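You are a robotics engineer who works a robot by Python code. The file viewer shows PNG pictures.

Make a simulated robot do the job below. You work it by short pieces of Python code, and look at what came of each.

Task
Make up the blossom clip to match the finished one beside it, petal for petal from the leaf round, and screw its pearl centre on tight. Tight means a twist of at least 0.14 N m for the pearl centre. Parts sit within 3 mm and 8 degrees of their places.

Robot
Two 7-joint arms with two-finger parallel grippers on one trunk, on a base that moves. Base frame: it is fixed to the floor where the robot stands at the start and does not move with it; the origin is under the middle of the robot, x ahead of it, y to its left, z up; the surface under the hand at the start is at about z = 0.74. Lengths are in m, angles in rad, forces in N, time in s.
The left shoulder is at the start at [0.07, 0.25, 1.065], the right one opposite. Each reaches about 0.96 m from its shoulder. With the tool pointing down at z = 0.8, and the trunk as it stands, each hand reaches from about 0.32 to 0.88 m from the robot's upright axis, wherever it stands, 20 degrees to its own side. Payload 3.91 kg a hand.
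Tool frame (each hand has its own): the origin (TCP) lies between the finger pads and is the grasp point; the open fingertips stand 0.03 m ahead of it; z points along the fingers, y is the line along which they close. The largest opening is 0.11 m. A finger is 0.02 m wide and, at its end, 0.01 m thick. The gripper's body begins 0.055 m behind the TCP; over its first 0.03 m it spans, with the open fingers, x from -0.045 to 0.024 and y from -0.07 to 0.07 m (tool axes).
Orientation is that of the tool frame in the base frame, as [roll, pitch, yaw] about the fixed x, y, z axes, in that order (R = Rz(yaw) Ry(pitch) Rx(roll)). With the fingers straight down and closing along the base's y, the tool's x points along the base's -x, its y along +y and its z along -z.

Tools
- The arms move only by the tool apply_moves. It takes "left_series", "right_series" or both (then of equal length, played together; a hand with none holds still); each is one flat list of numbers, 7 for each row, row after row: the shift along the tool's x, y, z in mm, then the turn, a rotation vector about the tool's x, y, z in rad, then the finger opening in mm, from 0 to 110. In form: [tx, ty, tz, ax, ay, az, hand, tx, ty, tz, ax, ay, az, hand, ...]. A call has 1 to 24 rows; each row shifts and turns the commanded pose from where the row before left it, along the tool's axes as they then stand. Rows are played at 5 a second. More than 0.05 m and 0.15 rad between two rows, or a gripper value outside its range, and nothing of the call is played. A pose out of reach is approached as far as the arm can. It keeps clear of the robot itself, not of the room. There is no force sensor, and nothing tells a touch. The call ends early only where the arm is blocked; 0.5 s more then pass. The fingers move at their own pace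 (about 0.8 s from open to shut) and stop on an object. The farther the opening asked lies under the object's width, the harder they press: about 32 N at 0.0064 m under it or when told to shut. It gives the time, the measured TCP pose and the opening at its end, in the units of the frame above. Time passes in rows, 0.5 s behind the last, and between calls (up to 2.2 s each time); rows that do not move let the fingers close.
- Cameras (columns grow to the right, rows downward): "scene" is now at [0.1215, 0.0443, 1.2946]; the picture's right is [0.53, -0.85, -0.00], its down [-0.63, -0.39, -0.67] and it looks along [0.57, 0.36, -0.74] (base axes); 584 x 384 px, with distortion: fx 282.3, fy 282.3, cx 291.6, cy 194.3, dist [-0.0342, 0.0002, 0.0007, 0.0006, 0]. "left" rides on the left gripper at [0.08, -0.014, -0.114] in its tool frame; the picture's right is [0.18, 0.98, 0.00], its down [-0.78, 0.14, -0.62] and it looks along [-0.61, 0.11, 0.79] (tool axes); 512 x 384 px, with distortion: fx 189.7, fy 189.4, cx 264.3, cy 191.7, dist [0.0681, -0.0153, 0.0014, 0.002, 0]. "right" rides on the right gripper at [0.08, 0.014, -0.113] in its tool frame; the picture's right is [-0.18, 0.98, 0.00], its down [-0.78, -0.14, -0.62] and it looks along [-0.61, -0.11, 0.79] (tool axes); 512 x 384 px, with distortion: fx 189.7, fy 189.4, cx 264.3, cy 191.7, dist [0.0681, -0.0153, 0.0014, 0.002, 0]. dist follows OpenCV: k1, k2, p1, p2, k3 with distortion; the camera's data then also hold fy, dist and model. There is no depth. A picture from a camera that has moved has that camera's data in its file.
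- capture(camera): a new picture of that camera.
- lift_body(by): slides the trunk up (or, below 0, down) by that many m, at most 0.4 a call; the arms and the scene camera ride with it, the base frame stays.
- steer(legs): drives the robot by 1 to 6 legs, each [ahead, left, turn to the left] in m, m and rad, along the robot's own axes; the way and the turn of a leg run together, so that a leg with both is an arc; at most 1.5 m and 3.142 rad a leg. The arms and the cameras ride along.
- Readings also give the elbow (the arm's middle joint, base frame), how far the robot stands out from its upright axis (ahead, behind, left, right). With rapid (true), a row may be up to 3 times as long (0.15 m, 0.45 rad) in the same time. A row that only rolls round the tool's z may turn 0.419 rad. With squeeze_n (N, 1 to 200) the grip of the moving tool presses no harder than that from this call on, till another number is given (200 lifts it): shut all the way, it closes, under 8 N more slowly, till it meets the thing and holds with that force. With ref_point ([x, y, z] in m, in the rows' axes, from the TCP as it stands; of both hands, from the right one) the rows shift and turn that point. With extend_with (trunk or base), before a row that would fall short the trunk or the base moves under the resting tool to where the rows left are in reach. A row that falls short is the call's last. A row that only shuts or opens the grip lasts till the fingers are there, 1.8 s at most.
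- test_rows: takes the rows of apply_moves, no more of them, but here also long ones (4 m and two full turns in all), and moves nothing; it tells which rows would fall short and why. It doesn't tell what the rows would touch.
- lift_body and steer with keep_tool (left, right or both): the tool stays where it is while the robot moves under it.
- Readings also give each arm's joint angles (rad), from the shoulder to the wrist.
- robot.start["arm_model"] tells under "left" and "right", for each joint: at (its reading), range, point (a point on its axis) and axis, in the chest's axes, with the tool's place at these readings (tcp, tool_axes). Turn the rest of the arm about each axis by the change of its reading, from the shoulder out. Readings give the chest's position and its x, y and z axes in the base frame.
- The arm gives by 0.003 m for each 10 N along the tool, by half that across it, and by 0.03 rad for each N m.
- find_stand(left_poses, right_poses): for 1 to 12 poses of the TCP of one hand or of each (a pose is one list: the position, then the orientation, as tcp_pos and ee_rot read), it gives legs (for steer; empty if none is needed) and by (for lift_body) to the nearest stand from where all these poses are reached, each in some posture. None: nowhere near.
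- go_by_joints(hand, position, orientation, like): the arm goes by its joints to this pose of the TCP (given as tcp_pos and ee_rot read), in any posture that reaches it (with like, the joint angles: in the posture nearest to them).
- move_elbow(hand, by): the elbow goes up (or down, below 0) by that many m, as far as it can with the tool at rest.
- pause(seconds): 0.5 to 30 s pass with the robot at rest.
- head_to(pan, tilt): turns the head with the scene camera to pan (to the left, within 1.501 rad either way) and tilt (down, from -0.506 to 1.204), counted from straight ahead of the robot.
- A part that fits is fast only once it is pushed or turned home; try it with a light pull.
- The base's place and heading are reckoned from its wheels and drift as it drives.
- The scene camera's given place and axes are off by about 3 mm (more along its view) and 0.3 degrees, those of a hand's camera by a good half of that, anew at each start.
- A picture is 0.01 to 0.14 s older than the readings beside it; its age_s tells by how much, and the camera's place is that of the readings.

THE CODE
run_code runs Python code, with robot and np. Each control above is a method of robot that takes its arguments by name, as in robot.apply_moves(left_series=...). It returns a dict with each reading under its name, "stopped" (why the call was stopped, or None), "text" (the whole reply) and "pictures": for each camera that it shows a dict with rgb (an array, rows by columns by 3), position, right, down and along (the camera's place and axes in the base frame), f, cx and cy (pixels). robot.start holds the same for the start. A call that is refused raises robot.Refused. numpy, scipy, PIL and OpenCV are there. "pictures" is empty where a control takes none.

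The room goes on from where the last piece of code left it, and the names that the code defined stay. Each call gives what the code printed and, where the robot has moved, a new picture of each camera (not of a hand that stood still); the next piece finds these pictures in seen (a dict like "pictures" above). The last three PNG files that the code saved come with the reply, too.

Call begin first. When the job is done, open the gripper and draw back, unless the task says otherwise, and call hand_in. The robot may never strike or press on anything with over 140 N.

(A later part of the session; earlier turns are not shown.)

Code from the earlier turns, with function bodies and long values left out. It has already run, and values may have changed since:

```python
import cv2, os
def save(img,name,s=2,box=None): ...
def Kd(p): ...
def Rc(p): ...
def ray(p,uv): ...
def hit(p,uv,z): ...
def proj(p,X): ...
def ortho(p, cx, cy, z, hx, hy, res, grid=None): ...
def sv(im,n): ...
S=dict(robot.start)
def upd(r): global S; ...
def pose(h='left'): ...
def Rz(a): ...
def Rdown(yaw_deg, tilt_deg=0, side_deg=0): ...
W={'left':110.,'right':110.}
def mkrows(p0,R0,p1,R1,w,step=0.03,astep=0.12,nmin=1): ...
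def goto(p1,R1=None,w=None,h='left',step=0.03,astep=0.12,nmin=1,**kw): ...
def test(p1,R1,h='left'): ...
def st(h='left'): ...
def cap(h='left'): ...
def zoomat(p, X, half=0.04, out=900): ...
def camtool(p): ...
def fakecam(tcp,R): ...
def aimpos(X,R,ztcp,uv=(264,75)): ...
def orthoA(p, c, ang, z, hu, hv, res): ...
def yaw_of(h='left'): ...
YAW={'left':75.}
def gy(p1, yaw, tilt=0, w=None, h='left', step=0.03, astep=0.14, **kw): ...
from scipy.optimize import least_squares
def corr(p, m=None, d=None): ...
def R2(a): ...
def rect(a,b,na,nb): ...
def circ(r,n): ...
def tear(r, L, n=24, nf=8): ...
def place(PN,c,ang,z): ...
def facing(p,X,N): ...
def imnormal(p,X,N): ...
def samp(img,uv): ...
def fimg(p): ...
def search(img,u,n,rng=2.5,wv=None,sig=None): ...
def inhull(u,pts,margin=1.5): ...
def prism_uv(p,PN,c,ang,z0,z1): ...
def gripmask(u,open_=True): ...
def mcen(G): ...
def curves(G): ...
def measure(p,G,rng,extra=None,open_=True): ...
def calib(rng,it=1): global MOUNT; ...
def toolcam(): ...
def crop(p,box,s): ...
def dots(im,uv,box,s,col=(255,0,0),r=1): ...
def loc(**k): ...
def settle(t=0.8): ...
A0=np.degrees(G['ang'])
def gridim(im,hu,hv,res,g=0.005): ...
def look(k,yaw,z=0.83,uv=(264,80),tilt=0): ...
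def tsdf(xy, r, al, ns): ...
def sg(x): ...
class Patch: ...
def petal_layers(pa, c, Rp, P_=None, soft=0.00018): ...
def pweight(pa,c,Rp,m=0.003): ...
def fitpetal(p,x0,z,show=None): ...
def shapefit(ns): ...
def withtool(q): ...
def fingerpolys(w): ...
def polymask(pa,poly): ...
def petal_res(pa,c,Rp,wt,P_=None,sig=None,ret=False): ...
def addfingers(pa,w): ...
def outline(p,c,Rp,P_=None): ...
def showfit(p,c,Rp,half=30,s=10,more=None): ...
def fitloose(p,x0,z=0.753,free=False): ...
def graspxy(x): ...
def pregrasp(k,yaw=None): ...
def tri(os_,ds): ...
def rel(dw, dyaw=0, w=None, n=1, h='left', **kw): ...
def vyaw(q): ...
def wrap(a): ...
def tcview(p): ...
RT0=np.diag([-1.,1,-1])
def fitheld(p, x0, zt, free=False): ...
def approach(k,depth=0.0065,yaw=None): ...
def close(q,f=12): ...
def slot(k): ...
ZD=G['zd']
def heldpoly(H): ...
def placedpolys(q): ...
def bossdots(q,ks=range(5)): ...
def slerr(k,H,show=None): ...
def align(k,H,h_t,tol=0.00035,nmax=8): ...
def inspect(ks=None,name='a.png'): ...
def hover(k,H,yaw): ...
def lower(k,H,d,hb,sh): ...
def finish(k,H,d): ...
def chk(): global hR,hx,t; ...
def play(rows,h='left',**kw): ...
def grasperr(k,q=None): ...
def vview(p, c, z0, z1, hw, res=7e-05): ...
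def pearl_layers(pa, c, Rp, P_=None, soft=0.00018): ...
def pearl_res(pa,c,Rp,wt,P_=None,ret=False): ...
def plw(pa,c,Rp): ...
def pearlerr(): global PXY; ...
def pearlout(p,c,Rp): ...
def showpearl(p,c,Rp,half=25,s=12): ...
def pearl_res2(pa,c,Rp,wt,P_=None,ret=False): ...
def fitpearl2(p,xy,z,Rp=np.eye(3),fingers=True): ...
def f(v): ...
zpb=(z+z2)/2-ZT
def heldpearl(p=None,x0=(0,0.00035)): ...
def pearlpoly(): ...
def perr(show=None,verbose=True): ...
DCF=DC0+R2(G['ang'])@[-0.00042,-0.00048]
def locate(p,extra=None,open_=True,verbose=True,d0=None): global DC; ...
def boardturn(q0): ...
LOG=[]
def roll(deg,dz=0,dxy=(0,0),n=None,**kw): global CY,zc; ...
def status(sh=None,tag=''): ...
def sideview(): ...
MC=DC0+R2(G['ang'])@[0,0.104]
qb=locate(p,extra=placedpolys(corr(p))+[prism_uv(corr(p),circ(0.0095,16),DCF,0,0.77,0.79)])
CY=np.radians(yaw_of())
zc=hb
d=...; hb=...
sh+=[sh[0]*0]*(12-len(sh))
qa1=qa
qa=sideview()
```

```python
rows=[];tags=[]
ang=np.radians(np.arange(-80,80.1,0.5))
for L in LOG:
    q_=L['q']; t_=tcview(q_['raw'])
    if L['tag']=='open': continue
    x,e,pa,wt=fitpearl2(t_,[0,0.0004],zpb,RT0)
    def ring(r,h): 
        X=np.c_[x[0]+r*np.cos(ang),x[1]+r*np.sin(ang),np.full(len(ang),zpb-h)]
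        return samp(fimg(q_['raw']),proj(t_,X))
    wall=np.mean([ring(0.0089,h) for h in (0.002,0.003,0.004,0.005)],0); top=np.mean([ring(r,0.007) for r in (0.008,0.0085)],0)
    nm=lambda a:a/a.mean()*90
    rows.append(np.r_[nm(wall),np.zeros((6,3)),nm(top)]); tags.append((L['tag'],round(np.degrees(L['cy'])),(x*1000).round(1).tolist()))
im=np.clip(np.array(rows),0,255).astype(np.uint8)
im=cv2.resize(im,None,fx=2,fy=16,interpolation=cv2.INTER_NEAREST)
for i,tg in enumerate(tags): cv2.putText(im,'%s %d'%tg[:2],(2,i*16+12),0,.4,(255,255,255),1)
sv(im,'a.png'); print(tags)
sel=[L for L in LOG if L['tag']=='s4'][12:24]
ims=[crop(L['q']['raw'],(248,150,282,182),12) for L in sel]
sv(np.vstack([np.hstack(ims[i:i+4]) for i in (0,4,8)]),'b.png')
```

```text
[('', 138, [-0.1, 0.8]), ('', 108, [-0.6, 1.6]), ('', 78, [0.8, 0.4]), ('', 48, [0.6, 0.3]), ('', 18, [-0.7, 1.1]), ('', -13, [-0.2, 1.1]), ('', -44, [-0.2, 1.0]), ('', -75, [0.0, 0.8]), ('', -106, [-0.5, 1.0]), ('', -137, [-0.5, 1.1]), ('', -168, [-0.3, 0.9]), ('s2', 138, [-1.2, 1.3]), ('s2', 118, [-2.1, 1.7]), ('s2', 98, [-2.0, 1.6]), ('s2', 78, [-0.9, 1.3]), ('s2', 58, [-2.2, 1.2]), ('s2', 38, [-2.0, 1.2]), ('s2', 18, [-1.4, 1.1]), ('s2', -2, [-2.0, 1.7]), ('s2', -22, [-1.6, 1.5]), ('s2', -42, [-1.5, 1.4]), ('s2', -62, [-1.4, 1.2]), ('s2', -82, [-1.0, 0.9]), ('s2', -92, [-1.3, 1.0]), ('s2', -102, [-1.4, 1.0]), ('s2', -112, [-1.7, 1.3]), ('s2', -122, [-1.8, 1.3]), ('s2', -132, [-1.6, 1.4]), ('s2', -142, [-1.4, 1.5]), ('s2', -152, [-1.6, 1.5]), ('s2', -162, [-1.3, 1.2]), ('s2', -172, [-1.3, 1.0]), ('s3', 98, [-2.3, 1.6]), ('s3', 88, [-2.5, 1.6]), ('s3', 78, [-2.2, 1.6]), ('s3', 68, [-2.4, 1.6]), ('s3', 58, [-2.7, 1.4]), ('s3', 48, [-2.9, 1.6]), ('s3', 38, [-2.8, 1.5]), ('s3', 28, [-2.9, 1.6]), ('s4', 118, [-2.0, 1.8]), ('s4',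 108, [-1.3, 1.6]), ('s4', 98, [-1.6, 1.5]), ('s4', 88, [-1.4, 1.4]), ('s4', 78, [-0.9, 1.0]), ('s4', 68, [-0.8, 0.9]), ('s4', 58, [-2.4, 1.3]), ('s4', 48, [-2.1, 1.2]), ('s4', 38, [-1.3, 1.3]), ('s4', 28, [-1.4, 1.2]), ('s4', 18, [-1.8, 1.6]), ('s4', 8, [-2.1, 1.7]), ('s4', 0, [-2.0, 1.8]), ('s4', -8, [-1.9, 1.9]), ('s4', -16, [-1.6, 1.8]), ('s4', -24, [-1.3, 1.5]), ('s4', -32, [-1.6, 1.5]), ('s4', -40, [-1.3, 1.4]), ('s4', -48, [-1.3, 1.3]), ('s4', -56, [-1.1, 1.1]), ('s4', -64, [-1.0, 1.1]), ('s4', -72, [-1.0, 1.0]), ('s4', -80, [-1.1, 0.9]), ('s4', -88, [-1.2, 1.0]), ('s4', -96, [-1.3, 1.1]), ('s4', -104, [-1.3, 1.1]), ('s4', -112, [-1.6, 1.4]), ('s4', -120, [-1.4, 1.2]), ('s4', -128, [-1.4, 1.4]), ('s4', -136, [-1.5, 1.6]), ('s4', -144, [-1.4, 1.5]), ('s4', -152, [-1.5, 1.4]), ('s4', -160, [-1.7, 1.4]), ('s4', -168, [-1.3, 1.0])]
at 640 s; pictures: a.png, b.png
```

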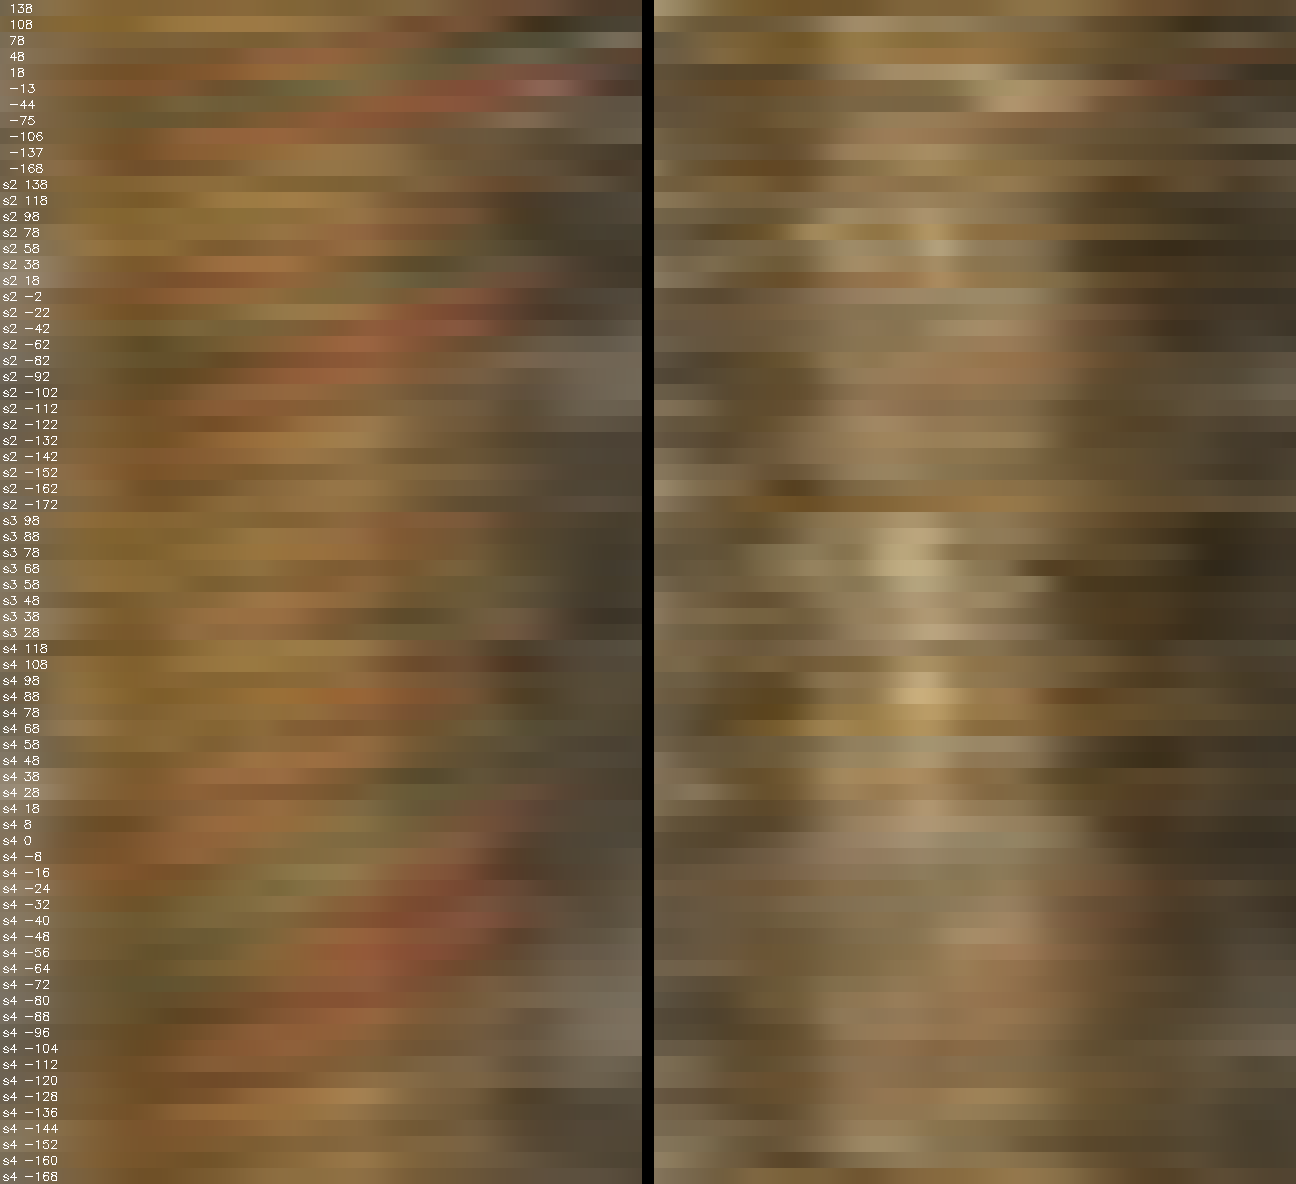

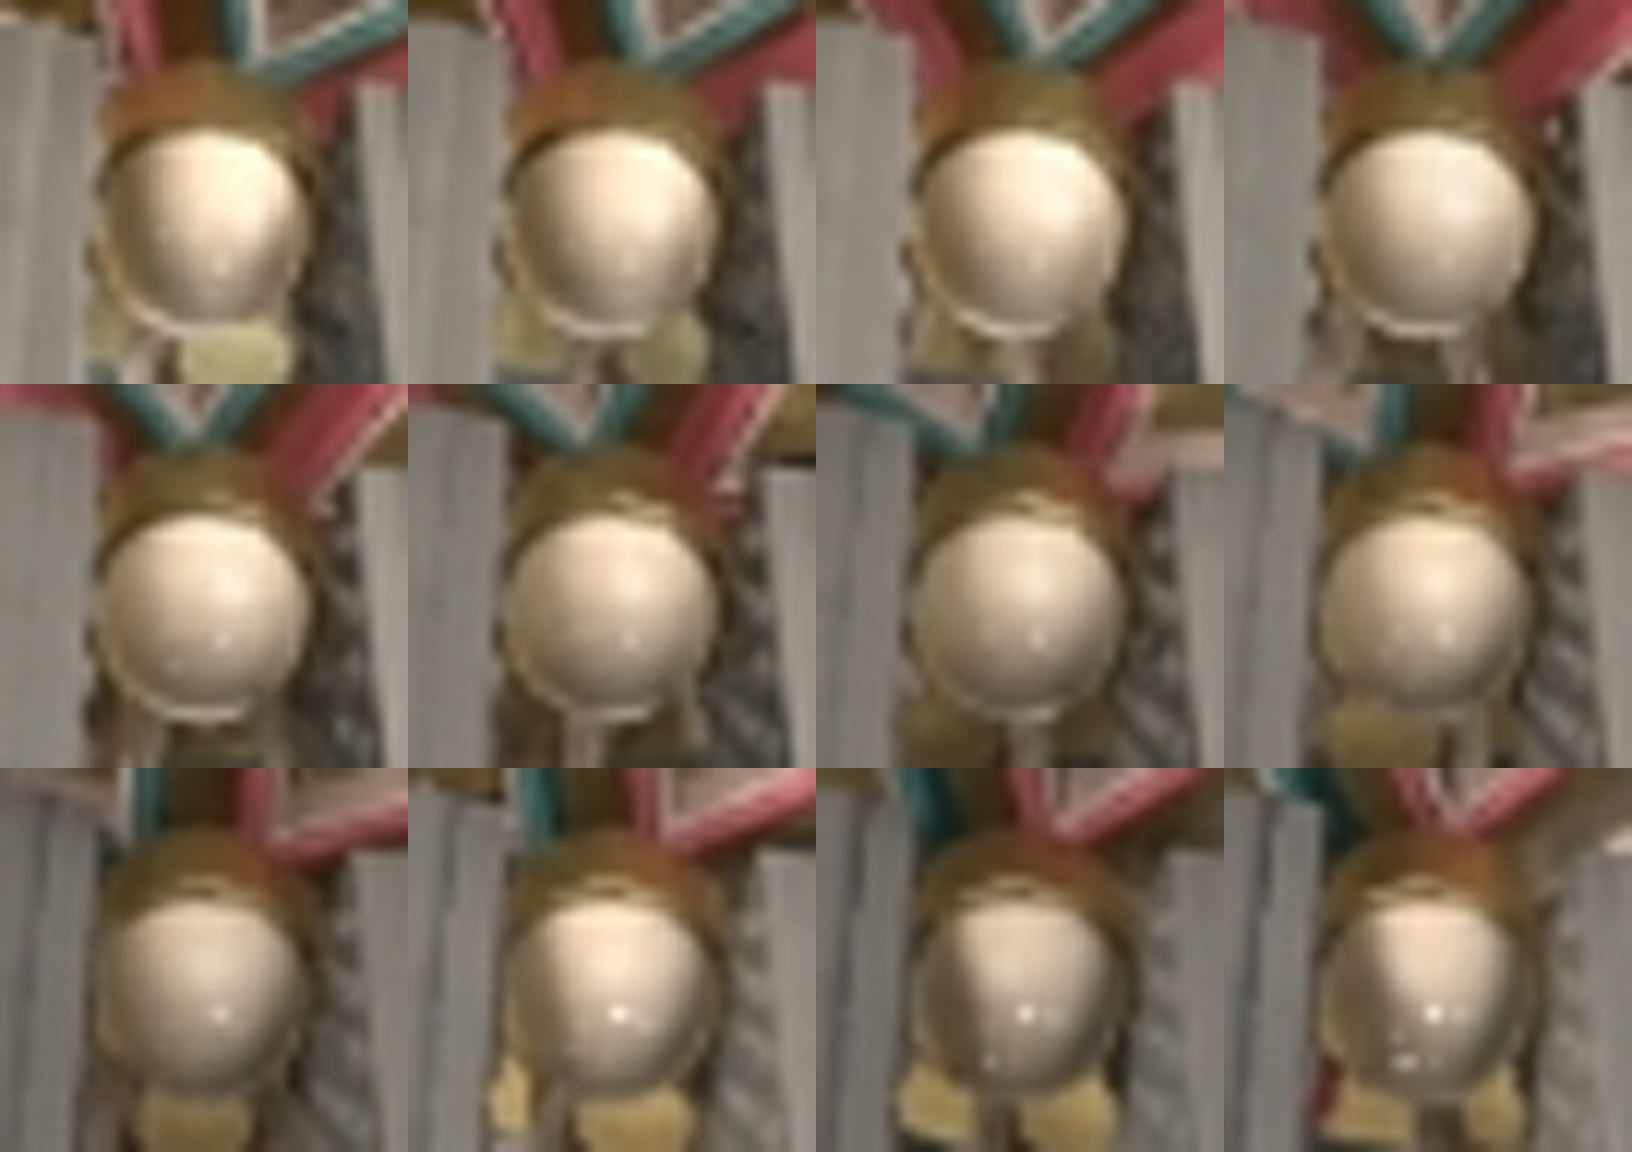

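```python
def topview():
    R=Rdown(17,15); pp=aimpos([*DCF,0.78],R,0.82,(264,35))
    p0,_=pose()
    gy([p0[0],p0[1],0.85],YAW['left'],0 if abs(pose()[1][2,2])>0.99 else 15,w=110); gy([pp[0],pp[1],0.85],17,15); gy(pp,17,15); settle(0.8); st()
    ps=[cap() for i in range(1)]
    return withtool(corr(ps[0]))
tv1=topview()
def rimview(p,c,z=0.7797): return orthoA(p,c,A0,z,0.014,0.014,0.00004)
sv(rimview(tv1,DCF),'a.png')
```

```text
left t 643.9 p [0.4525 0.5909 0.8213] yaw/pitch/roll [ 17.34 -15.13   0.09] w 0.1098 q [-0.267, 2.178, -0.442, 1.937, 1.827, -0.506, 0.572]
at 644 s; pictures: scene, left, a.png
```

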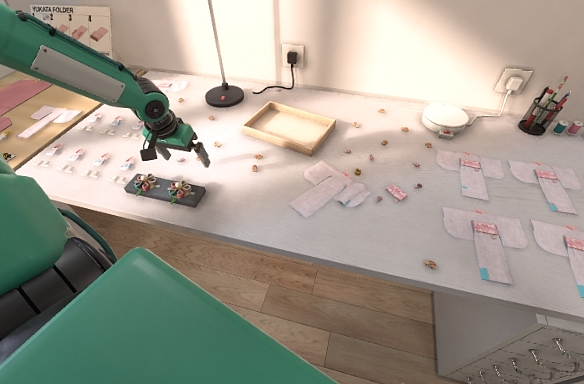

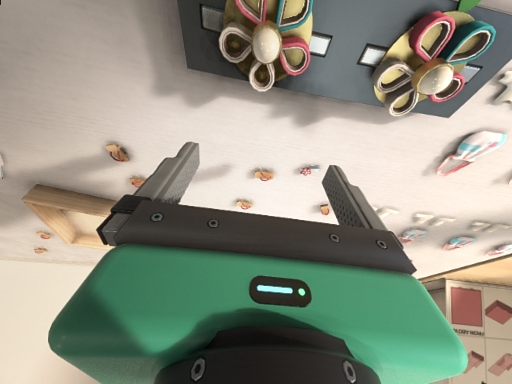

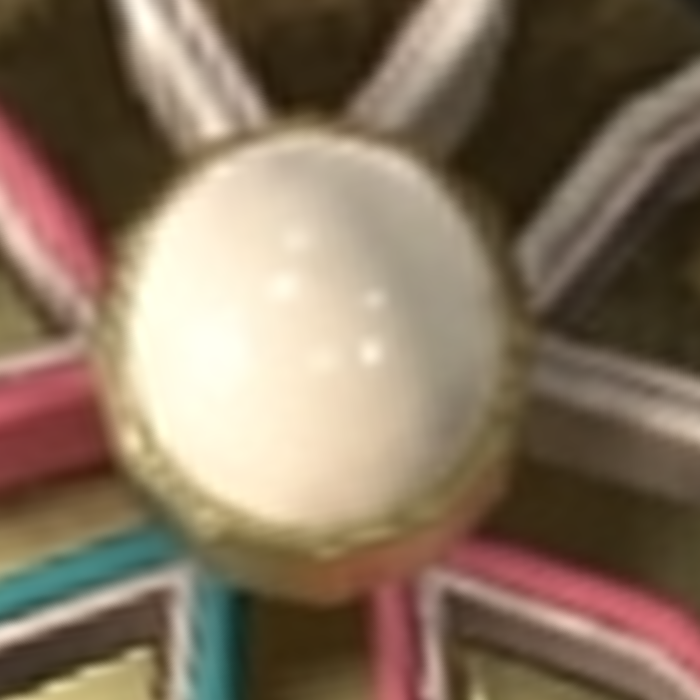

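```python
def regrip(yaw,f,h=0.0113):
    global CY,zc
    p0,_=pose(); gy([p0[0],p0[1],0.85],YAW['left'],15 if abs(pose()[1][2,2])<0.99 else 0)
    gy([*DCF,0.845],yaw,0,w=27,squeeze_n=200); gy([*DCF,0.825],yaw,0); settle(0.8)
    CY=np.radians(yaw_of()); zc=S['left_tcp_pos'][2]-zpb-ZD
    q,d,hb,v=status(None,'open'); zc=hb
    roll(0,dz=0.017-hb,dxy=d,n=3); settle(0.6); q,d,hb,v=status(None,'open'); assert np.linalg.norm(d)<0.0025
    roll(0,dz=h-hb,dxy=d*0.6,n=2); settle(0.6); q,d,hb,v=status(None,'open')
    for i in range(4):
        if np.linalg.norm(d)<0.0006 and abs(hb-h)<0.0006: break
        roll(0,dz=(h-hb)*0.5,dxy=d*0.5,n=1); settle(0.6); q,d,hb,v=status(None,'open')
    zc=hb
    W['left']=0; roll(0,n=2,squeeze_n=f); settle(0.9); return status(None,'grip%d'%f)
def letgo():
    W['left']=27; roll(0,n=3); settle(0.7); assert S['left_width']>0.024
    roll(0,dz=0.03,n=4)
q,d,hb,v=regrip(17.3+15,12,0.0108)
for i in range(5):
    roll(9,dz=-0.0002); settle(0.6); q,d,hb,v=status(None,'t12')
letgo(); tv2=topview()
sv(np.hstack([rimview(tv1,DCF),rimview(tv2,DCF)]),'a.png')
```

```text
open cmd yaw 32.3 lag mrad read 0.0 cam 2.5 vis 2.2 | h 30.98 read 31.49 cmd 31.49 | off [ 0.4 -1.5] | board [-0.1  0.3] 0.08 med 0.07 w 0.0265 q7 0.689
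open cmd yaw 32.3 lag mrad read 0.0 cam 2.5 vis 2.3 | h 16.22 read 15.79 cmd 17.00 | off [ 0.6 -1.1] | board [-0.2  0.6] 0.06 med 0.08 w 0.0265 q7 0.712
open cmd yaw 32.3 lag mrad read 0.0 cam 2.6 vis 2.5 | h 10.96 read 10.89 cmd 11.58 | off [-0.1 -0.1] | board [-0.1 -0.4] 0.06 med 0.09 w 0.0265 q7 0.723
grip12 cmd yaw 32.3 lag mrad read 4.0 cam 3.4 vis 3.1 | h 11.02 read 10.79 cmd 10.96 | off [0.3 0.1] | board [-1.8 -1.3] 0.04 med 0.12 w 0.0173 q7 0.737
t12 cmd yaw 23.3 lag mrad read -0.9 cam -4.6 vis -4.2 | h 10.73 read 10.59 cmd 10.76 | off [0.  0.1] | board [-0.6 -0.2] -0.1 med 0.10 w 0.0173 q7 0.590
t12 cmd yaw 14.3 lag mrad read 2.2 cam 0.9 vis 1.2 | h 10.71 read 10.09 cmd 10.56 | off [ 0.2 -0.4] | board [-0.8 -0.8] -0.07 med 0.08 w 0.0172 q7 0.447
t12 cmd yaw 5.3 lag mrad read -1.8 cam -0.4 vis -0.6 | h 10.93 read 10.19 cmd 10.36 | off [-0.3 -0.1] | board [-0.1  0.1] 0.03 med 0.08 w 0.0172 q7 0.305
t12 cmd yaw -3.7 lag mrad read -3.9 cam -3.0 vis -3.3 | h 10.37 read 9.89 cmd 10.16 | off [ 0.1 -0.2] | board [0.7 1. ] 0.04 med 0.07 w 0.0172 q7 0.164
t12 cmd yaw -12.7 lag mrad read -0.8 cam 0.7 vis 0.6 | h 10.46 read 9.89 cmd 9.96 | off [ 0.1 -0.2] | board [-0.2  0. ] -0.0 med 0.08 w 0.0172 q7 0.021
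left t 668.1 p [0.4521 0.5934 0.8199] yaw/pitch/roll [ 16.99 -15.07   0.03] w 0.1097 q [-0.276, 2.182, -0.449, 1.93, 1.848, -0.496, 0.548]
at 668 s; pictures: scene, a.png
```

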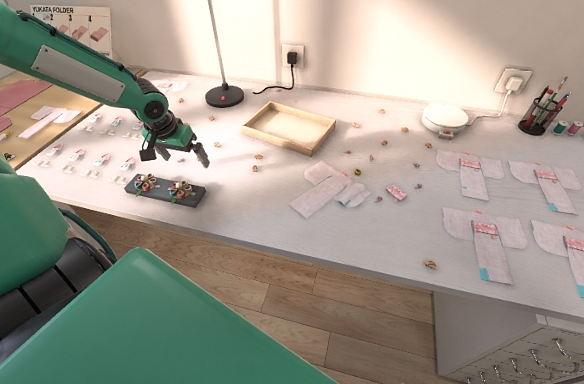

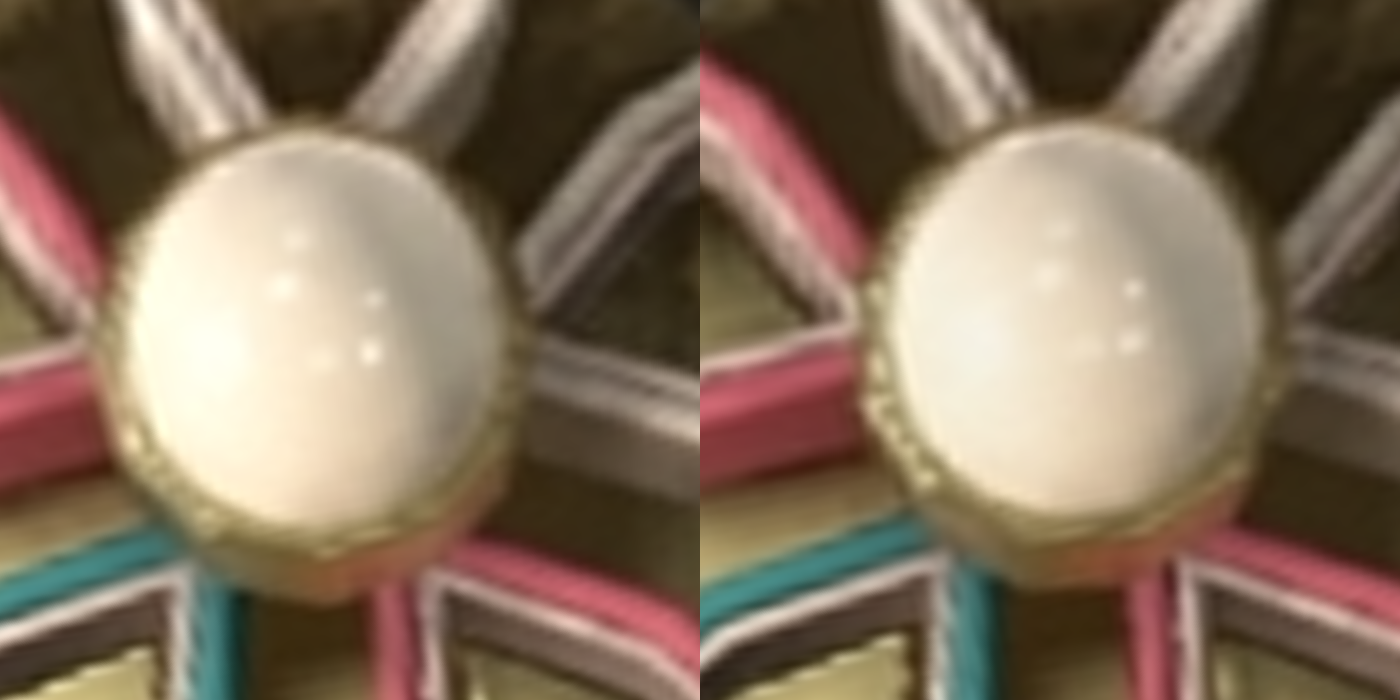

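```python
def arcfit(p):
    im=fimg(p); ch=(100*((im[...,0]+im[...,1])/2-im[...,2])/(im.mean(2)+10))[...,None]
    c=np.array([264.8,168.3]); a=np.radians(np.arange(-60,61,6)); n=np.c_[np.sin(a),-np.cos(a)]; r0=8.3
    off,g=search(ch,c+r0*n,n,2.0,[1.0]); w=np.clip(g,0,None)
    s=least_squares(lambda v:(n@v-off)*np.sqrt(w/w.mean()),[0,0],loss='soft_l1',f_scale=0.2); return s.x
tc=toolcam(); u0=proj(tc,[[0,0,0.024]]); print('px per mm down',(proj(tc,[[0,0,0.025]])-u0).round(2),'per mm x',(proj(tc,[[0.001,0,0.024]])-u0).round(2))
for L in LOG:
    if L['tag']=='open': continue
    s_=arcfit(L['q']['raw']); print('%-6s yaw %6.1f h %.2f  pearl px shift %.2f %.2f   h+inhand %.2f  w %.1f'%(L['tag'],np.degrees(L['cy']),L['hb']*1e3,s_[0],s_[1],L['hb']*1e3+s_[1]/0.58,L['w']*1e3))
```

```text
px per mm down [[ 0.  -0.6]] per mm x [[ 0.21 -1.  ]]
       yaw  137.8 h 13.71  pearl px shift -0.30 -1.05   h+inhand 11.90  w 17.6
       yaw  107.8 h 13.11  pearl px shift -0.25 -1.41   h+inhand 10.68  w 17.6
       yaw   77.8 h 12.35  pearl px shift -0.39 -1.67   h+inhand 9.48  w 17.6
       yaw   47.8 h 12.80  pearl px shift -0.42 -1.48   h+inhand 10.25  w 17.6
       yaw   17.8 h 12.86  pearl px shift -0.36 -1.45   h+inhand 10.36  w 17.6
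       yaw  -13.2 h 12.48  pearl px shift -0.22 -0.94   h+inhand 10.86  w 17.6
       yaw  -44.2 h 11.96  pearl px shift -0.48 -0.81   h+inhand 10.56  w 17.6
       yaw  -75.2 h 11.67  pearl px shift -0.38 -0.93   h+inhand 10.08  w 17.6
       yaw -106.2 h 11.67  pearl px shift 0.04 -0.52   h+inhand 10.77  w 17.6
       yaw -137.2 h 11.92  pearl px shift -0.09 -0.92   h+inhand 10.33  w 17.6
       yaw -168.2 h 11.54  pearl px shift -0.41 -0.84   h+inhand 10.10  w 17.6
s2     yaw  137.8 h 11.84  pearl px shift -0.29 -0.27   h+inhand 11.38  w 16.8
s2     yaw  117.8 h 10.91  pearl px shift -0.08 0.38   h+inhand 11.57  w 16.4
s2     yaw   97.8 h 11.25  pearl px shift -0.36 -0.25   h+inhand 10.82  w 16.4
s2     yaw   77.8 h 10.43  pearl px shift -0.13 -0.49   h+inhand 9.59  w 16.4
s2     yaw   57.8 h 10.36  pearl px shift -0.78 -0.51   h+inhand 9.49  w 16.4
s2     yaw   37.8 h 10.64  pearl px shift -0.62 -0.31   h+inhand 10.11  w 16.4
s2     yaw   17.8 h 10.48  pearl px shift -0.36 0.11   h+inhand 10.66  w 16.4
s2     yaw   -2.2 h 10.45  pearl px shift -0.16 0.24   h+inhand 10.86  w 16.4
s2     yaw  -22.2 h 10.33  pearl px shift -0.46 0.34   h+inhand 10.91  w 16.4
s2     yaw  -42.2 h 10.02  pearl px shift -0.28 0.05   h+inhand 10.11  w 16.4
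s2     yaw  -62.2 h 10.17  pearl px shift -0.50 -0.37   h+inhand 9.54  w 16.4
s2     yaw  -82.2 h 10.38  pearl px shift -0.96 -0.83   h+inhand 8.94  w 16.4
s2     yaw  -92.2 h 10.07  pearl px shift -0.85 -0.37   h+inhand 9.43  w 16.4
s2     yaw -102.2 h 9.99  pearl px shift -0.45 0.34   h+inhand 10.58  w 16.4
s2     yaw -112.2 h 10.20  pearl px shift -0.39 0.21   h+inhand 10.57  w 16.4
s2     yaw -122.2 h 10.19  pearl px shift -0.70 -0.21   h+inhand 9.82  w 16.4
s2     yaw -132.2 h 9.98  pearl px shift -0.68 -0.23   h+inhand 9.58  w 16.4
s2     yaw -142.2 h 9.97  pearl px shift -0.42 -0.27   h+inhand 9.51  w 16.4
s2     yaw -152.2 h 9.76  pearl px shift -0.54 -0.28   h+inhand 9.28  w 16.4
s2     yaw -162.2 h 9.85  pearl px shift -0.31 0.08   h+inhand 9.98  w 16.4
s2     yaw -172.2 h 9.60  pearl px shift -0.43 0.43   h+inhand 10.33  w 16.4
s3     yaw   97.8 h 10.18  pearl px shift -0.47 0.21   h+inhand 10.54  w 16.0
s3     yaw   87.8 h 9.42  pearl px shift -0.46 0.09   h+inhand 9.57  w 16.0
s3     yaw   77.8 h 8.91  pearl px shift -0.49 -0.00   h+inhand 8.90  w 16.0
s3     yaw   67.8 h 9.95  pearl px shift -0.88 0.07   h+inhand 10.08  w 16.0
s3     yaw   57.8 h 9.37  pearl px shift -0.84 -0.05   h+inhand 9.29  w 16.0
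s3     yaw   47.8 h 9.67  pearl px shift -0.82 0.17   h+inhand 9.95  w 16.0
s3     yaw   37.8 h 9.64  pearl px shift -0.77 0.34   h+inhand 10.22  w 16.0
s3     yaw   27.8 h 9.49  pearl px shift -0.58 0.56   h+inhand 10.46  w 16.0
s4     yaw  117.8 h 9.76  pearl px shift -0.43 0.05   h+inhand 9.85  w 16.0
s4     yaw  107.8 h 10.04  pearl px shift -0.26 -0.12   h+inhand 9.84  w 16.0
s4     yaw   97.8 h 10.19  pearl px shift -0.39 -0.20   h+inhand 9.84  w 16.0
s4     yaw   87.8 h 10.05  pearl px shift -0.29 -0.28   h+inhand 9.56  w 16.0
s4     yaw   77.8 h 9.03  pearl px shift -0.38 -0.26   h+inhand 8.58  w 16.0
s4     yaw   67.8 h 10.24  pearl px shift -0.65 -0.42   h+inhand 9.51  w 16.0
s4     yaw   57.8 h 9.75  pearl px shift -0.70 -0.63   h+inhand 8.67  w 16.0
s4     yaw   47.8 h 9.67  pearl px shift -0.71 -0.43   h+inhand 8.93  w 16.0
s4     yaw   37.8 h 9.78  pearl px shift -0.52 -0.24   h+inhand 9.37  w 16.0
s4     yaw   27.8 h 9.69  pearl px shift -0.55 -0.19   h+inhand 9.37  w 16.0
s4     yaw   17.8 h 9.68  pearl px shift -0.25 0.08   h+inhand 9.81  w 16.0
s4     yaw    7.8 h 9.50  pearl px shift -0.15 0.17   h+inhand 9.79  w 16.0
s4     yaw   -0.2 h 9.73  pearl px shift -0.21 0.17   h+inhand 10.02  w 16.0
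s4     yaw   -8.2 h 9.52  pearl px shift -0.28 0.17   h+inhand 9.82  w 16.0
s4     yaw  -16.2 h 9.48  pearl px shift -0.40 0.17   h+inhand 9.77  w 16.0
s4     yaw  -24.2 h 9.50  pearl px shift -0.36 0.13   h+inhand 9.73  w 16.0
s4     yaw  -32.2 h 9.39  pearl px shift -0.28 0.05   h+inhand 9.49  w 16.0
s4     yaw  -40.2 h 9.45  pearl px shift -0.13 -0.16   h+inhand 9.17  w 16.0
s4     yaw  -48.2 h 9.23  pearl px shift -0.13 -0.23   h+inhand 8.84  w 16.0
s4     yaw  -56.2 h 9.82  pearl px shift -0.20 -0.13   h+inhand 9.59  w 16.0
s4     yaw  -64.2 h 9.29  pearl px shift -0.21 -0.10   h+inhand 9.12  w 16.0
s4     yaw  -72.2 h 9.25  pearl px shift -0.39 -0.26   h+inhand 8.81  w 16.0
s4     yaw  -80.2 h 8.96  pearl px shift -0.99 -0.98   h+inhand 7.27  w 16.0
s4     yaw  -88.2 h 9.27  pearl px shift -0.80 -0.48   h+inhand 8.45  w 16.0
s4     yaw  -96.2 h 9.17  pearl px shift -0.49 -0.05   h+inhand 9.09  w 16.0
s4     yaw -104.2 h 9.01  pearl px shift -0.38 0.31   h+inhand 9.54  w 16.0
s4     yaw -112.2 h 9.31  pearl px shift -0.25 0.21   h+inhand 9.68  w 16.0
s4     yaw -120.2 h 9.28  pearl px shift -0.33 0.19   h+inhand 9.60  w 16.0
s4     yaw -128.2 h 9.69  pearl px shift -0.30 0.11   h+inhand 9.88  w 16.0
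s4     yaw -136.2 h 9.39  pearl px shift -0.19 -0.07   h+inhand 9.26  w 16.0
s4     yaw -144.2 h 9.33  pearl px shift -0.40 -0.35   h+inhand 8.72  w 16.0
s4     yaw -152.2 h 9.27  pearl px shift -0.79 -0.49   h+inhand 8.43  w 16.0
s4     yaw -160.2 h 9.23  pearl px shift -0.30 -0.02   h+inhand 9.20  w 16.0
s4     yaw -168.2 h 9.06  pearl px shift -0.26 0.30   h+inhand 9.58  w 16.0
grip12 yaw   32.3 h 11.02  pearl px shift -0.82 -0.42   h+inhand 10.30  w 17.3
t12    yaw   23.3 h 10.73  pearl px shift -0.54 -0.25   h+inhand 10.29  w 17.3
t12    yaw   14.3 h 10.71  pearl px shift -0.42 0.02   h+inhand 10.75  w 17.2
t12    yaw    5.3 h 10.93  pearl px shift -0.37 0.09   h+inhand 11.08  w 17.2
t12    yaw   -3.7 h 10.37  pearl px shift -0.39 -0.02   h+inhand 10.34  w 17.2
t12    yaw  -12.7 h 10.46  pearl px shift -0.46 0.00   h+inhand 10.46  w 17.2
at 668 s; pictures: none, as the robot has not moved
```

```python
q,d,hb,v=regrip(101.8,12,0.0108); w0=LOG[-1]['w']
sh=[]
for i in range(22):
    roll(12,dz=np.clip(hb-0.0004-zc,-0.0001,0.0001),dxy=d*0.2); settle(0.5); q,d,hb,v=status(sh,'s5')
    if abs(np.degrees(v[2]))>1.0 or LOG[-1]['lc']>0.008 or abs(LOG[-1]['w']-w0)>0.0004 or hb<0.0088: break
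sh=sh[-4:]; sv(np.hstack(sh),'a.png')
```

```text
open cmd yaw 101.6 lag mrad read 0.0 cam 0.9 vis 1.0 | h 31.55 read 31.19 cmd 31.19 | off [0.9 0.3] | board [ 0.8 -1. ] -0.29 med 0.14 w 0.0272 q7 1.826
open cmd yaw 101.6 lag mrad read 0.0 cam 3.2 vis 3.2 | h 16.05 read 16.69 cmd 17.00 | off [-0.7 -0.4] | board [-1.7  2.2] -0.12 med 0.13 w 0.0272 q7 1.843
open cmd yaw 101.6 lag mrad read 0.0 cam 3.8 vis 3.9 | h 11.28 read 12.09 cmd 11.75 | off [-0.6 -0. ] | board [-1.   2.2] 0.12 med 0.19 w 0.0272 q7 1.850
grip12 cmd yaw 101.6 lag mrad read 3.0 cam 3.3 vis 3.4 | h 12.24 read 12.69 cmd 11.28 | off [-0.9  0.4] | board [-1.7  3.2] -0.08 med 0.14 w 0.0164 q7 1.840
s5 cmd yaw 89.6 lag mrad read 2.4 cam 5.3 vis 5.5 | h 11.98 read 12.39 cmd 11.38 | off [-0.9  0.6] | board [-1.1  2.9] -0.03 med 0.27 w 0.0164 q7 1.681
s5 cmd yaw 77.6 lag mrad read 4.9 cam 4.9 vis 4.8 | h 11.38 read 12.29 cmd 11.48 | off [-0.8  0.4] | board [-0.7  2.6] 0.02 med 0.14 w 0.0164 q7 1.501
s5 cmd yaw 65.6 lag mrad read 6.3 cam 6.3 vis 6.0 | h 11.63 read 12.19 cmd 11.38 | off [-0.1  0.6] | board [-1.8  2.6] 0.29 med 0.16 w 0.0164 q7 1.321
s5 cmd yaw 53.6 lag mrad read 2.8 cam 1.7 vis 1.7 | h 11.96 read 12.29 cmd 11.28 | off [-0.9  1.1] | board [-0.9  0.3] -0.08 med 0.14 w 0.0164 q7 1.126
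s5 cmd yaw 41.6 lag mrad read 3.2 cam 2.9 vis 3.0 | h 11.70 read 12.09 cmd 11.38 | off [-0.4  0.4] | board [0.1 0.1] -0.03 med 0.06 w 0.0164 q7 0.946
s5 cmd yaw 29.6 lag mrad read 6.6 cam 6.3 vis 6.1 | h 11.62 read 10.29 cmd 11.30 | off [-0.2  0. ] | board [-1.3  0.6] 0.0 med 0.08 w 0.0164 q7 0.744
s5 cmd yaw 17.6 lag mrad read 6.1 cam 6.0 vis 6.1 | h 11.68 read 10.39 cmd 11.22 | off [0.1 0.1] | board [ 0.  -0.7] -0.01 med 0.08 w 0.0164 q7 0.553
s5 cmd yaw 5.6 lag mrad read 3.5 cam 2.5 vis 2.5 | h 11.53 read 10.39 cmd 11.28 | off [ 0.  -0.1] | board [-0.4  0.1] -0.0 med 0.08 w 0.0164 q7 0.339
s5 cmd yaw -6.4 lag mrad read 4.8 cam 5.0 vis 5.1 | h 11.34 read 10.09 cmd 11.18 | off [-0.2 -0.3] | board [-0.5 -0.4] -0.05 med 0.08 w 0.0164 q7 0.147
s5 cmd yaw -18.4 lag mrad read 2.2 cam 1.0 vis 1.5 | h 10.99 read 9.99 cmd 11.08 | off [-0.2 -0.2] | board [-1.2 -0.9] -0.18 med 0.14 w 0.0164 q7 -0.052
s5 cmd yaw -30.4 lag mrad read 5.6 cam 4.0 vis 4.0 | h 11.18 read 9.69 cmd 10.98 | off [-0.3 -0.6] | board [-0.9 -0.2] -0.04 med 0.08 w 0.0164 q7 -0.264
s5 cmd yaw -42.4 lag mrad read 4.1 cam 2.9 vis 3.5 | h 11.23 read 9.69 cmd 10.88 | off [-0.3 -0.7] | board [-0.6 -0.9] -0.19 med 0.12 w 0.0164 q7 -0.459
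s5 cmd yaw -54.4 lag mrad read 2.5 cam 4.5 vis 4.5 | h 11.40 read 9.59 cmd 10.83 | off [ 0.1 -0.5] | board [ 0.2 -2. ] 0.37 med 0.21 w 0.0164 q7 -0.665
s5 cmd yaw -66.4 lag mrad read 1.0 cam 3.1 vis 3.0 | h 10.78 read 9.59 cmd 10.93 | off [-0.2 -0.4] | board [-0.3  0. ] -0.0 med 0.12 w 0.0164 q7 -0.874
s5 cmd yaw -78.4 lag mrad read 3.4 cam 3.5 vis 3.5 | h 10.86 read 9.49 cmd 10.83 | off [-0.2 -0.6] | board [0.2 0.5] -0.21 med 0.12 w 0.0164 q7 -1.084
s5 cmd yaw -90.4 lag mrad read 4.8 cam 4.8 vis 4.9 | h 10.66 read 9.49 cmd 10.73 | off [-0.5 -0.3] | board [-0.4 -0.7] -0.14 med 0.13 w 0.0164 q7 -1.293
s5 cmd yaw -102.4 lag mrad read 2.3 cam 5.3 vis 5.3 | h 10.47 read 9.39 cmd 10.63 | off [-0.4 -0.3] | board [-0.8  0.1] -0.02 med 0.10 w 0.0164 q7 -1.499
s5 cmd yaw -114.4 lag mrad read 3.7 cam 5.2 vis 5.5 | h 10.83 read 9.39 cmd 10.53 | off [-0.3 -0.4] | board [-0.4 -0.4] -0.15 med 0.11 w 0.0164 q7 -1.700
s5 cmd yaw -126.4 lag mrad read 3.2 cam 3.8 vis 3.7 | h 11.13 read 9.29 cmd 10.43 | off [-0.5 -0.4] | board [ 1.4 -0.8] -0.02 med 0.07 w 0.0164 q7 -1.909
s5 cmd yaw -138.4 lag mrad read 1.6 cam 1.5 vis 1.7 | h 10.89 read 9.29 cmd 10.53 | off [-0.3 -0.3] | board [ 0.4 -0.9] -0.01 med 0.09 w 0.0164 q7 -2.119
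s5 cmd yaw -150.4 lag mrad read 8.0 cam 9.2 vis 9.0 | h 10.81 read 10.99 cmd 10.49 | off [-0.4 -0.2] | board [-0.4 -0.2] 0.07 med 0.09 w 0.0164 q7 -2.321
at 707 s; pictures: scene, left, a.png
```

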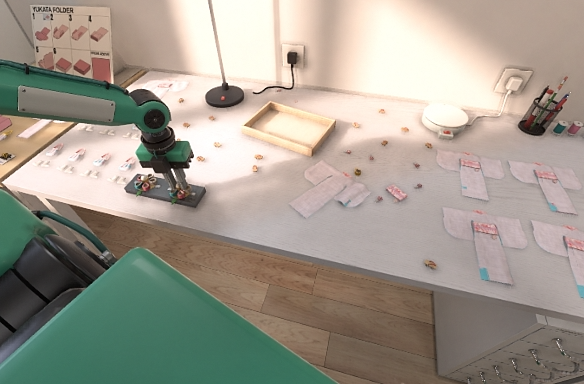

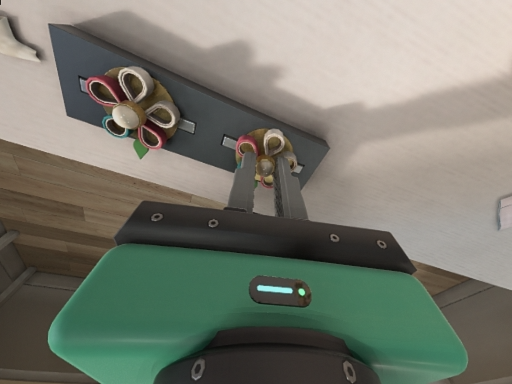

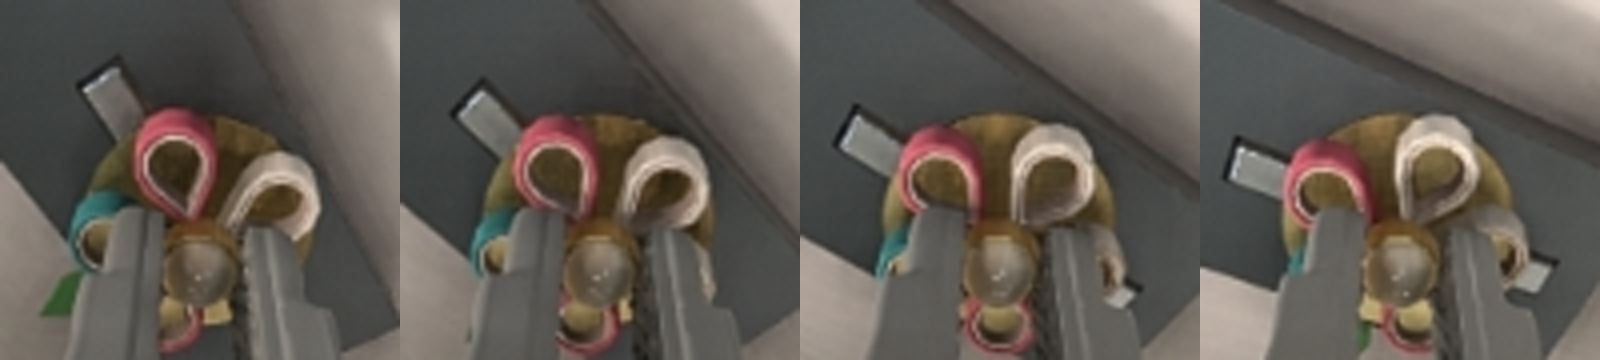

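```python
sh=[]
for i in range(9):
    roll(3); settle(0.5); q,d,hb,v=status(sh,'s5')
    if abs(np.degrees(v[2]))>1.0 or LOG[-1]['lc']>0.014 or abs(LOG[-1]['w']-w0)>0.0004: break
sh=sh[-4:]; sv(np.hstack(sh),'a.png')
```

```text
s5 cmd yaw -153.4 lag mrad read 4.4 cam 8.1 vis 7.9 | h 10.83 read 10.99 cmd 10.49 | off [-0.4 -0.1] | board [-0.5 -0.4] 0.05 med 0.09 w 0.0164 q7 -2.374
s5 cmd yaw -156.4 lag mrad read 6.8 cam 7.8 vis 7.4 | h 10.70 read 10.99 cmd 10.49 | off [-0.4 -0.1] | board [-1.6 -0.4] 0.11 med 0.10 w 0.0164 q7 -2.424
s5 cmd yaw -159.4 lag mrad read 4.1 cam 4.0 vis 4.1 | h 10.87 read 10.99 cmd 10.49 | off [-0.5  0. ] | board [-0.4 -1.1] -0.02 med 0.11 w 0.0164 q7 -2.475
s5 cmd yaw -162.4 lag mrad read 4.5 cam 5.3 vis 5.7 | h 10.69 read 10.89 cmd 10.49 | off [-0.5 -0.1] | board [-1.2 -0.1] -0.03 med 0.09 w 0.0164 q7 -2.525
s5 cmd yaw -165.4 lag mrad read 7.8 cam 9.4 vis 9.2 | h 10.71 read 10.89 cmd 10.49 | off [-0.7 -0.1] | board [ 0.2 -0.9] 0.02 med 0.08 w 0.0164 q7 -2.574
s5 cmd yaw -168.4 lag mrad read 6.2 cam 9.1 vis 9.0 | h 10.58 read 10.89 cmd 10.49 | off [-0.6  0.1] | board [ 0.4 -0.8] 0.05 med 0.10 w 0.0164 q7 -2.630
s5 cmd yaw -171.4 lag mrad read 8.6 cam 8.5 vis 8.5 | h 10.82 read 10.79 cmd 10.49 | off [-0.6 -0. ] | board [-0.  -1.3] 0.0 med 0.08 w 0.0164 q7 -2.683
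s5 cmd yaw -174.4 lag mrad read 6.9 cam 6.3 vis 6.2 | h 10.61 read 10.79 cmd 10.49 | off [-0.6  0.1] | board [-0.9 -1.2] -0.01 med 0.11 w 0.0164 q7 -2.735
s5 cmd yaw -177.4 lag mrad read 7.3 cam 6.8 vis 7.2 | h 10.46 read 10.79 cmd 10.49 | off [-0.5  0.2] | board [-0.  -0.7] -0.09 med 0.11 w 0.0164 q7 -2.782
at 716 s; pictures: scene, left, a.png
```

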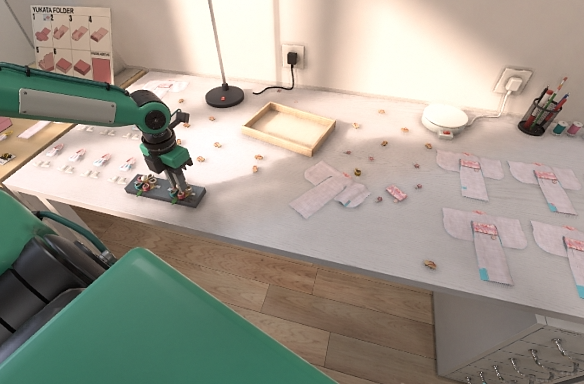

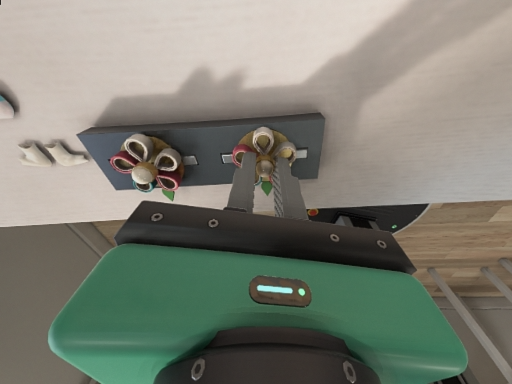

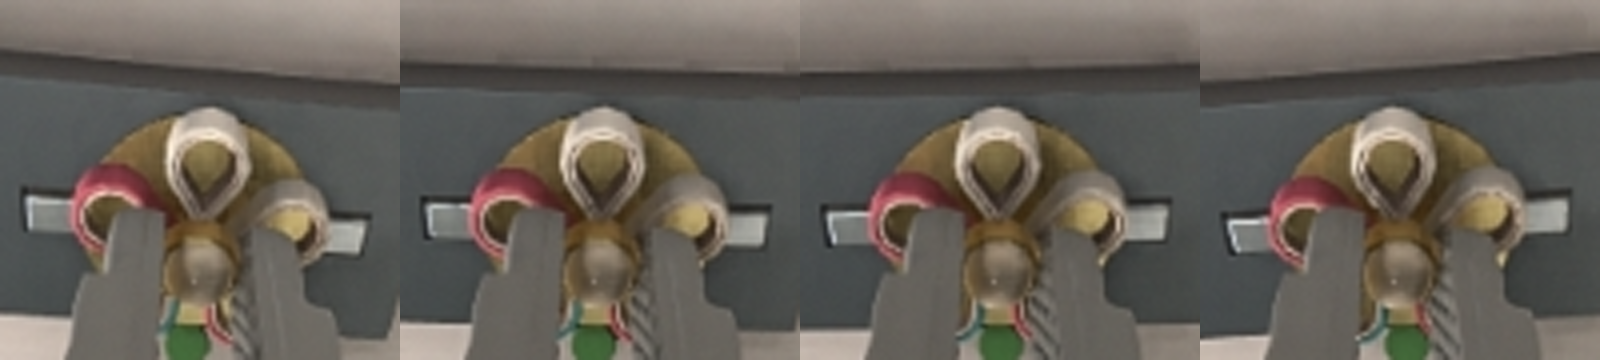

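```python
W['left']=27; roll(0,n=3); settle(0.7); assert S['left_width']>0.024
q,d,hb,v=status(None,'open')
roll(-225); roll(9); settle(0.6); q,d,hb,v=status(None,'open')
roll(0,dz=(0.0107-hb)*0.7,dxy=d*0.6,n=1); settle(0.5)
for i in range(12):
    roll(3); settle(0.5); q,d,hb,v=status(None,'base')
B=[(L['lr']+L['lc'])/2 for L in LOG if L['tag']=='base']; print(np.mean(B),np.std(B))
```

```text
open cmd yaw -177.4 lag mrad read 7.3 cam 7.8 vis 8.0 | h 9.32 read 9.69 cmd 10.49 | off [-0.5  0.7] | board [ 0.  -1.2] -0.08 med 0.09 w 0.0272 q7 -2.780
open cmd yaw 38.6 lag mrad read 0.6 cam 3.8 vis 3.7 | h 9.10 read 9.19 cmd 10.49 | off [-0.2  0.7] | board [-0.7 -0.8] 0.02 med 0.07 w 0.0272 q7 0.902
base cmd yaw 35.6 lag mrad read 6.9 cam 6.9 vis 7.0 | h 10.34 read 10.29 cmd 11.61 | off [0.5 0.3] | board [ 0.3 -0.1] 0.02 med 0.07 w 0.0272 q7 0.848
base cmd yaw 32.6 lag mrad read 8.3 cam 8.1 vis 8.3 | h 10.73 read 10.69 cmd 11.61 | off [ 0.3 -0.3] | board [-0.1  0.1] -0.03 med 0.06 w 0.0272 q7 0.808
base cmd yaw 29.6 lag mrad read 6.6 cam 8.6 vis 8.7 | h 10.54 read 10.69 cmd 11.61 | off [0.2 0.1] | board [-0.9  0.8] -0.06 med 0.08 w 0.0272 q7 0.759
base cmd yaw 26.6 lag mrad read 8.0 cam 8.7 vis 8.8 | h 10.69 read 11.09 cmd 11.61 | off [0.2 0.4] | board [0.1 0.6] 0.01 med 0.08 w 0.0272 q7 0.710
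base cmd yaw 23.6 lag mrad read 7.4 cam 9.6 vis 9.3 | h 10.85 read 11.09 cmd 11.61 | off [0.2 0.8] | board [-1.8  0.6] 0.04 med 0.08 w 0.0272 q7 0.661
base cmd yaw 20.6 lag mrad read 6.7 cam 9.5 vis 9.2 | h 9.99 read 10.49 cmd 11.61 | off [0.1 1. ] | board [-1.5  0.6] 0.04 med 0.07 w 0.0272 q7 0.614
base cmd yaw 17.6 lag mrad read 8.1 cam 7.9 vis 8.1 | h 9.97 read 10.49 cmd 11.61 | off [0.6 0.4] | board [-0.4  0. ] -0.02 med 0.07 w 0.0272 q7 0.562
base cmd yaw 14.6 lag mrad read 8.4 cam 9.1 vis 9.1 | h 9.92 read 9.99 cmd 11.61 | off [-0.4  0.3] | board [-0.5  0.4] 0.02 med 0.10 w 0.0272 q7 0.513
base cmd yaw 11.6 lag mrad read 7.8 cam 8.6 vis 8.9 | h 9.88 read 10.09 cmd 11.61 | off [-0.5  0.7] | board [-0.4 -0.7] -0.02 med 0.09 w 0.0272 q7 0.463
base cmd yaw 8.6 lag mrad read 8.2 cam 7.9 vis 8.2 | h 10.56 read 10.99 cmd 11.61 | off [0.1 0.3] | board [-1.  -0.9] -0.06 med 0.09 w 0.0272 q7 0.408
base cmd yaw 5.6 lag mrad read 7.5 cam 8.7 vis 8.7 | h 10.51 read 11.09 cmd 11.61 | off [-0.1  0.7] | board [-0.2  0.7] -0.04 med 0.11 w 0.0272 q7 0.358
base cmd yaw 2.6 lag mrad read 6.9 cam 8.3 vis 8.3 | h 9.73 read 8.99 cmd 11.61 | off [-0.1  0.9] | board [-0.4 -0. ] -0.0 med 0.07 w 0.0272 q7 0.309
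0.008033005427176776 0.0004612505801300091
at 739 s; pictures: scene, left
```

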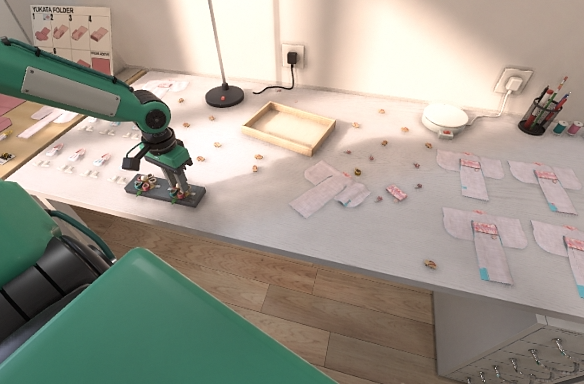

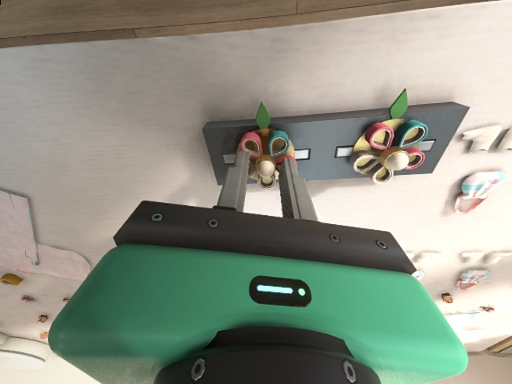

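```python
YAW_FLAT=np.degrees(CY); qa2=qa
roll(0,dz=0.03,n=4)
qa=sideview(); st()
sv(np.hstack([vview(qa2,DCF,0.755,0.795,0.016,0.00005),vview(qa,DCF,0.755,0.795,0.016,0.00005),vview(qb,MC,0.755,0.795,0.016,0.00005)]),'a.png')
```

```text
n 79 5 med 0.09 d [-0.64 -0.95 -1.17 -0.78  0.24  0.02] disc shift [-0.4  -0.51] tcp vis [388.41 564.01 824.75] read [387.8 563.1 824.3]
left t 743.8 p [0.3878 0.5631 0.8243] yaw/pitch/roll [ 17.11 -42.17   0.09] w 0.1097 q [0.553, 2.018, -1.194, 2.304, 0.422, -0.527, 1.55]
view elevation 30.7
view elevation 30.5
view elevation 30.8
at 744 s; pictures: scene, left, a.png
```

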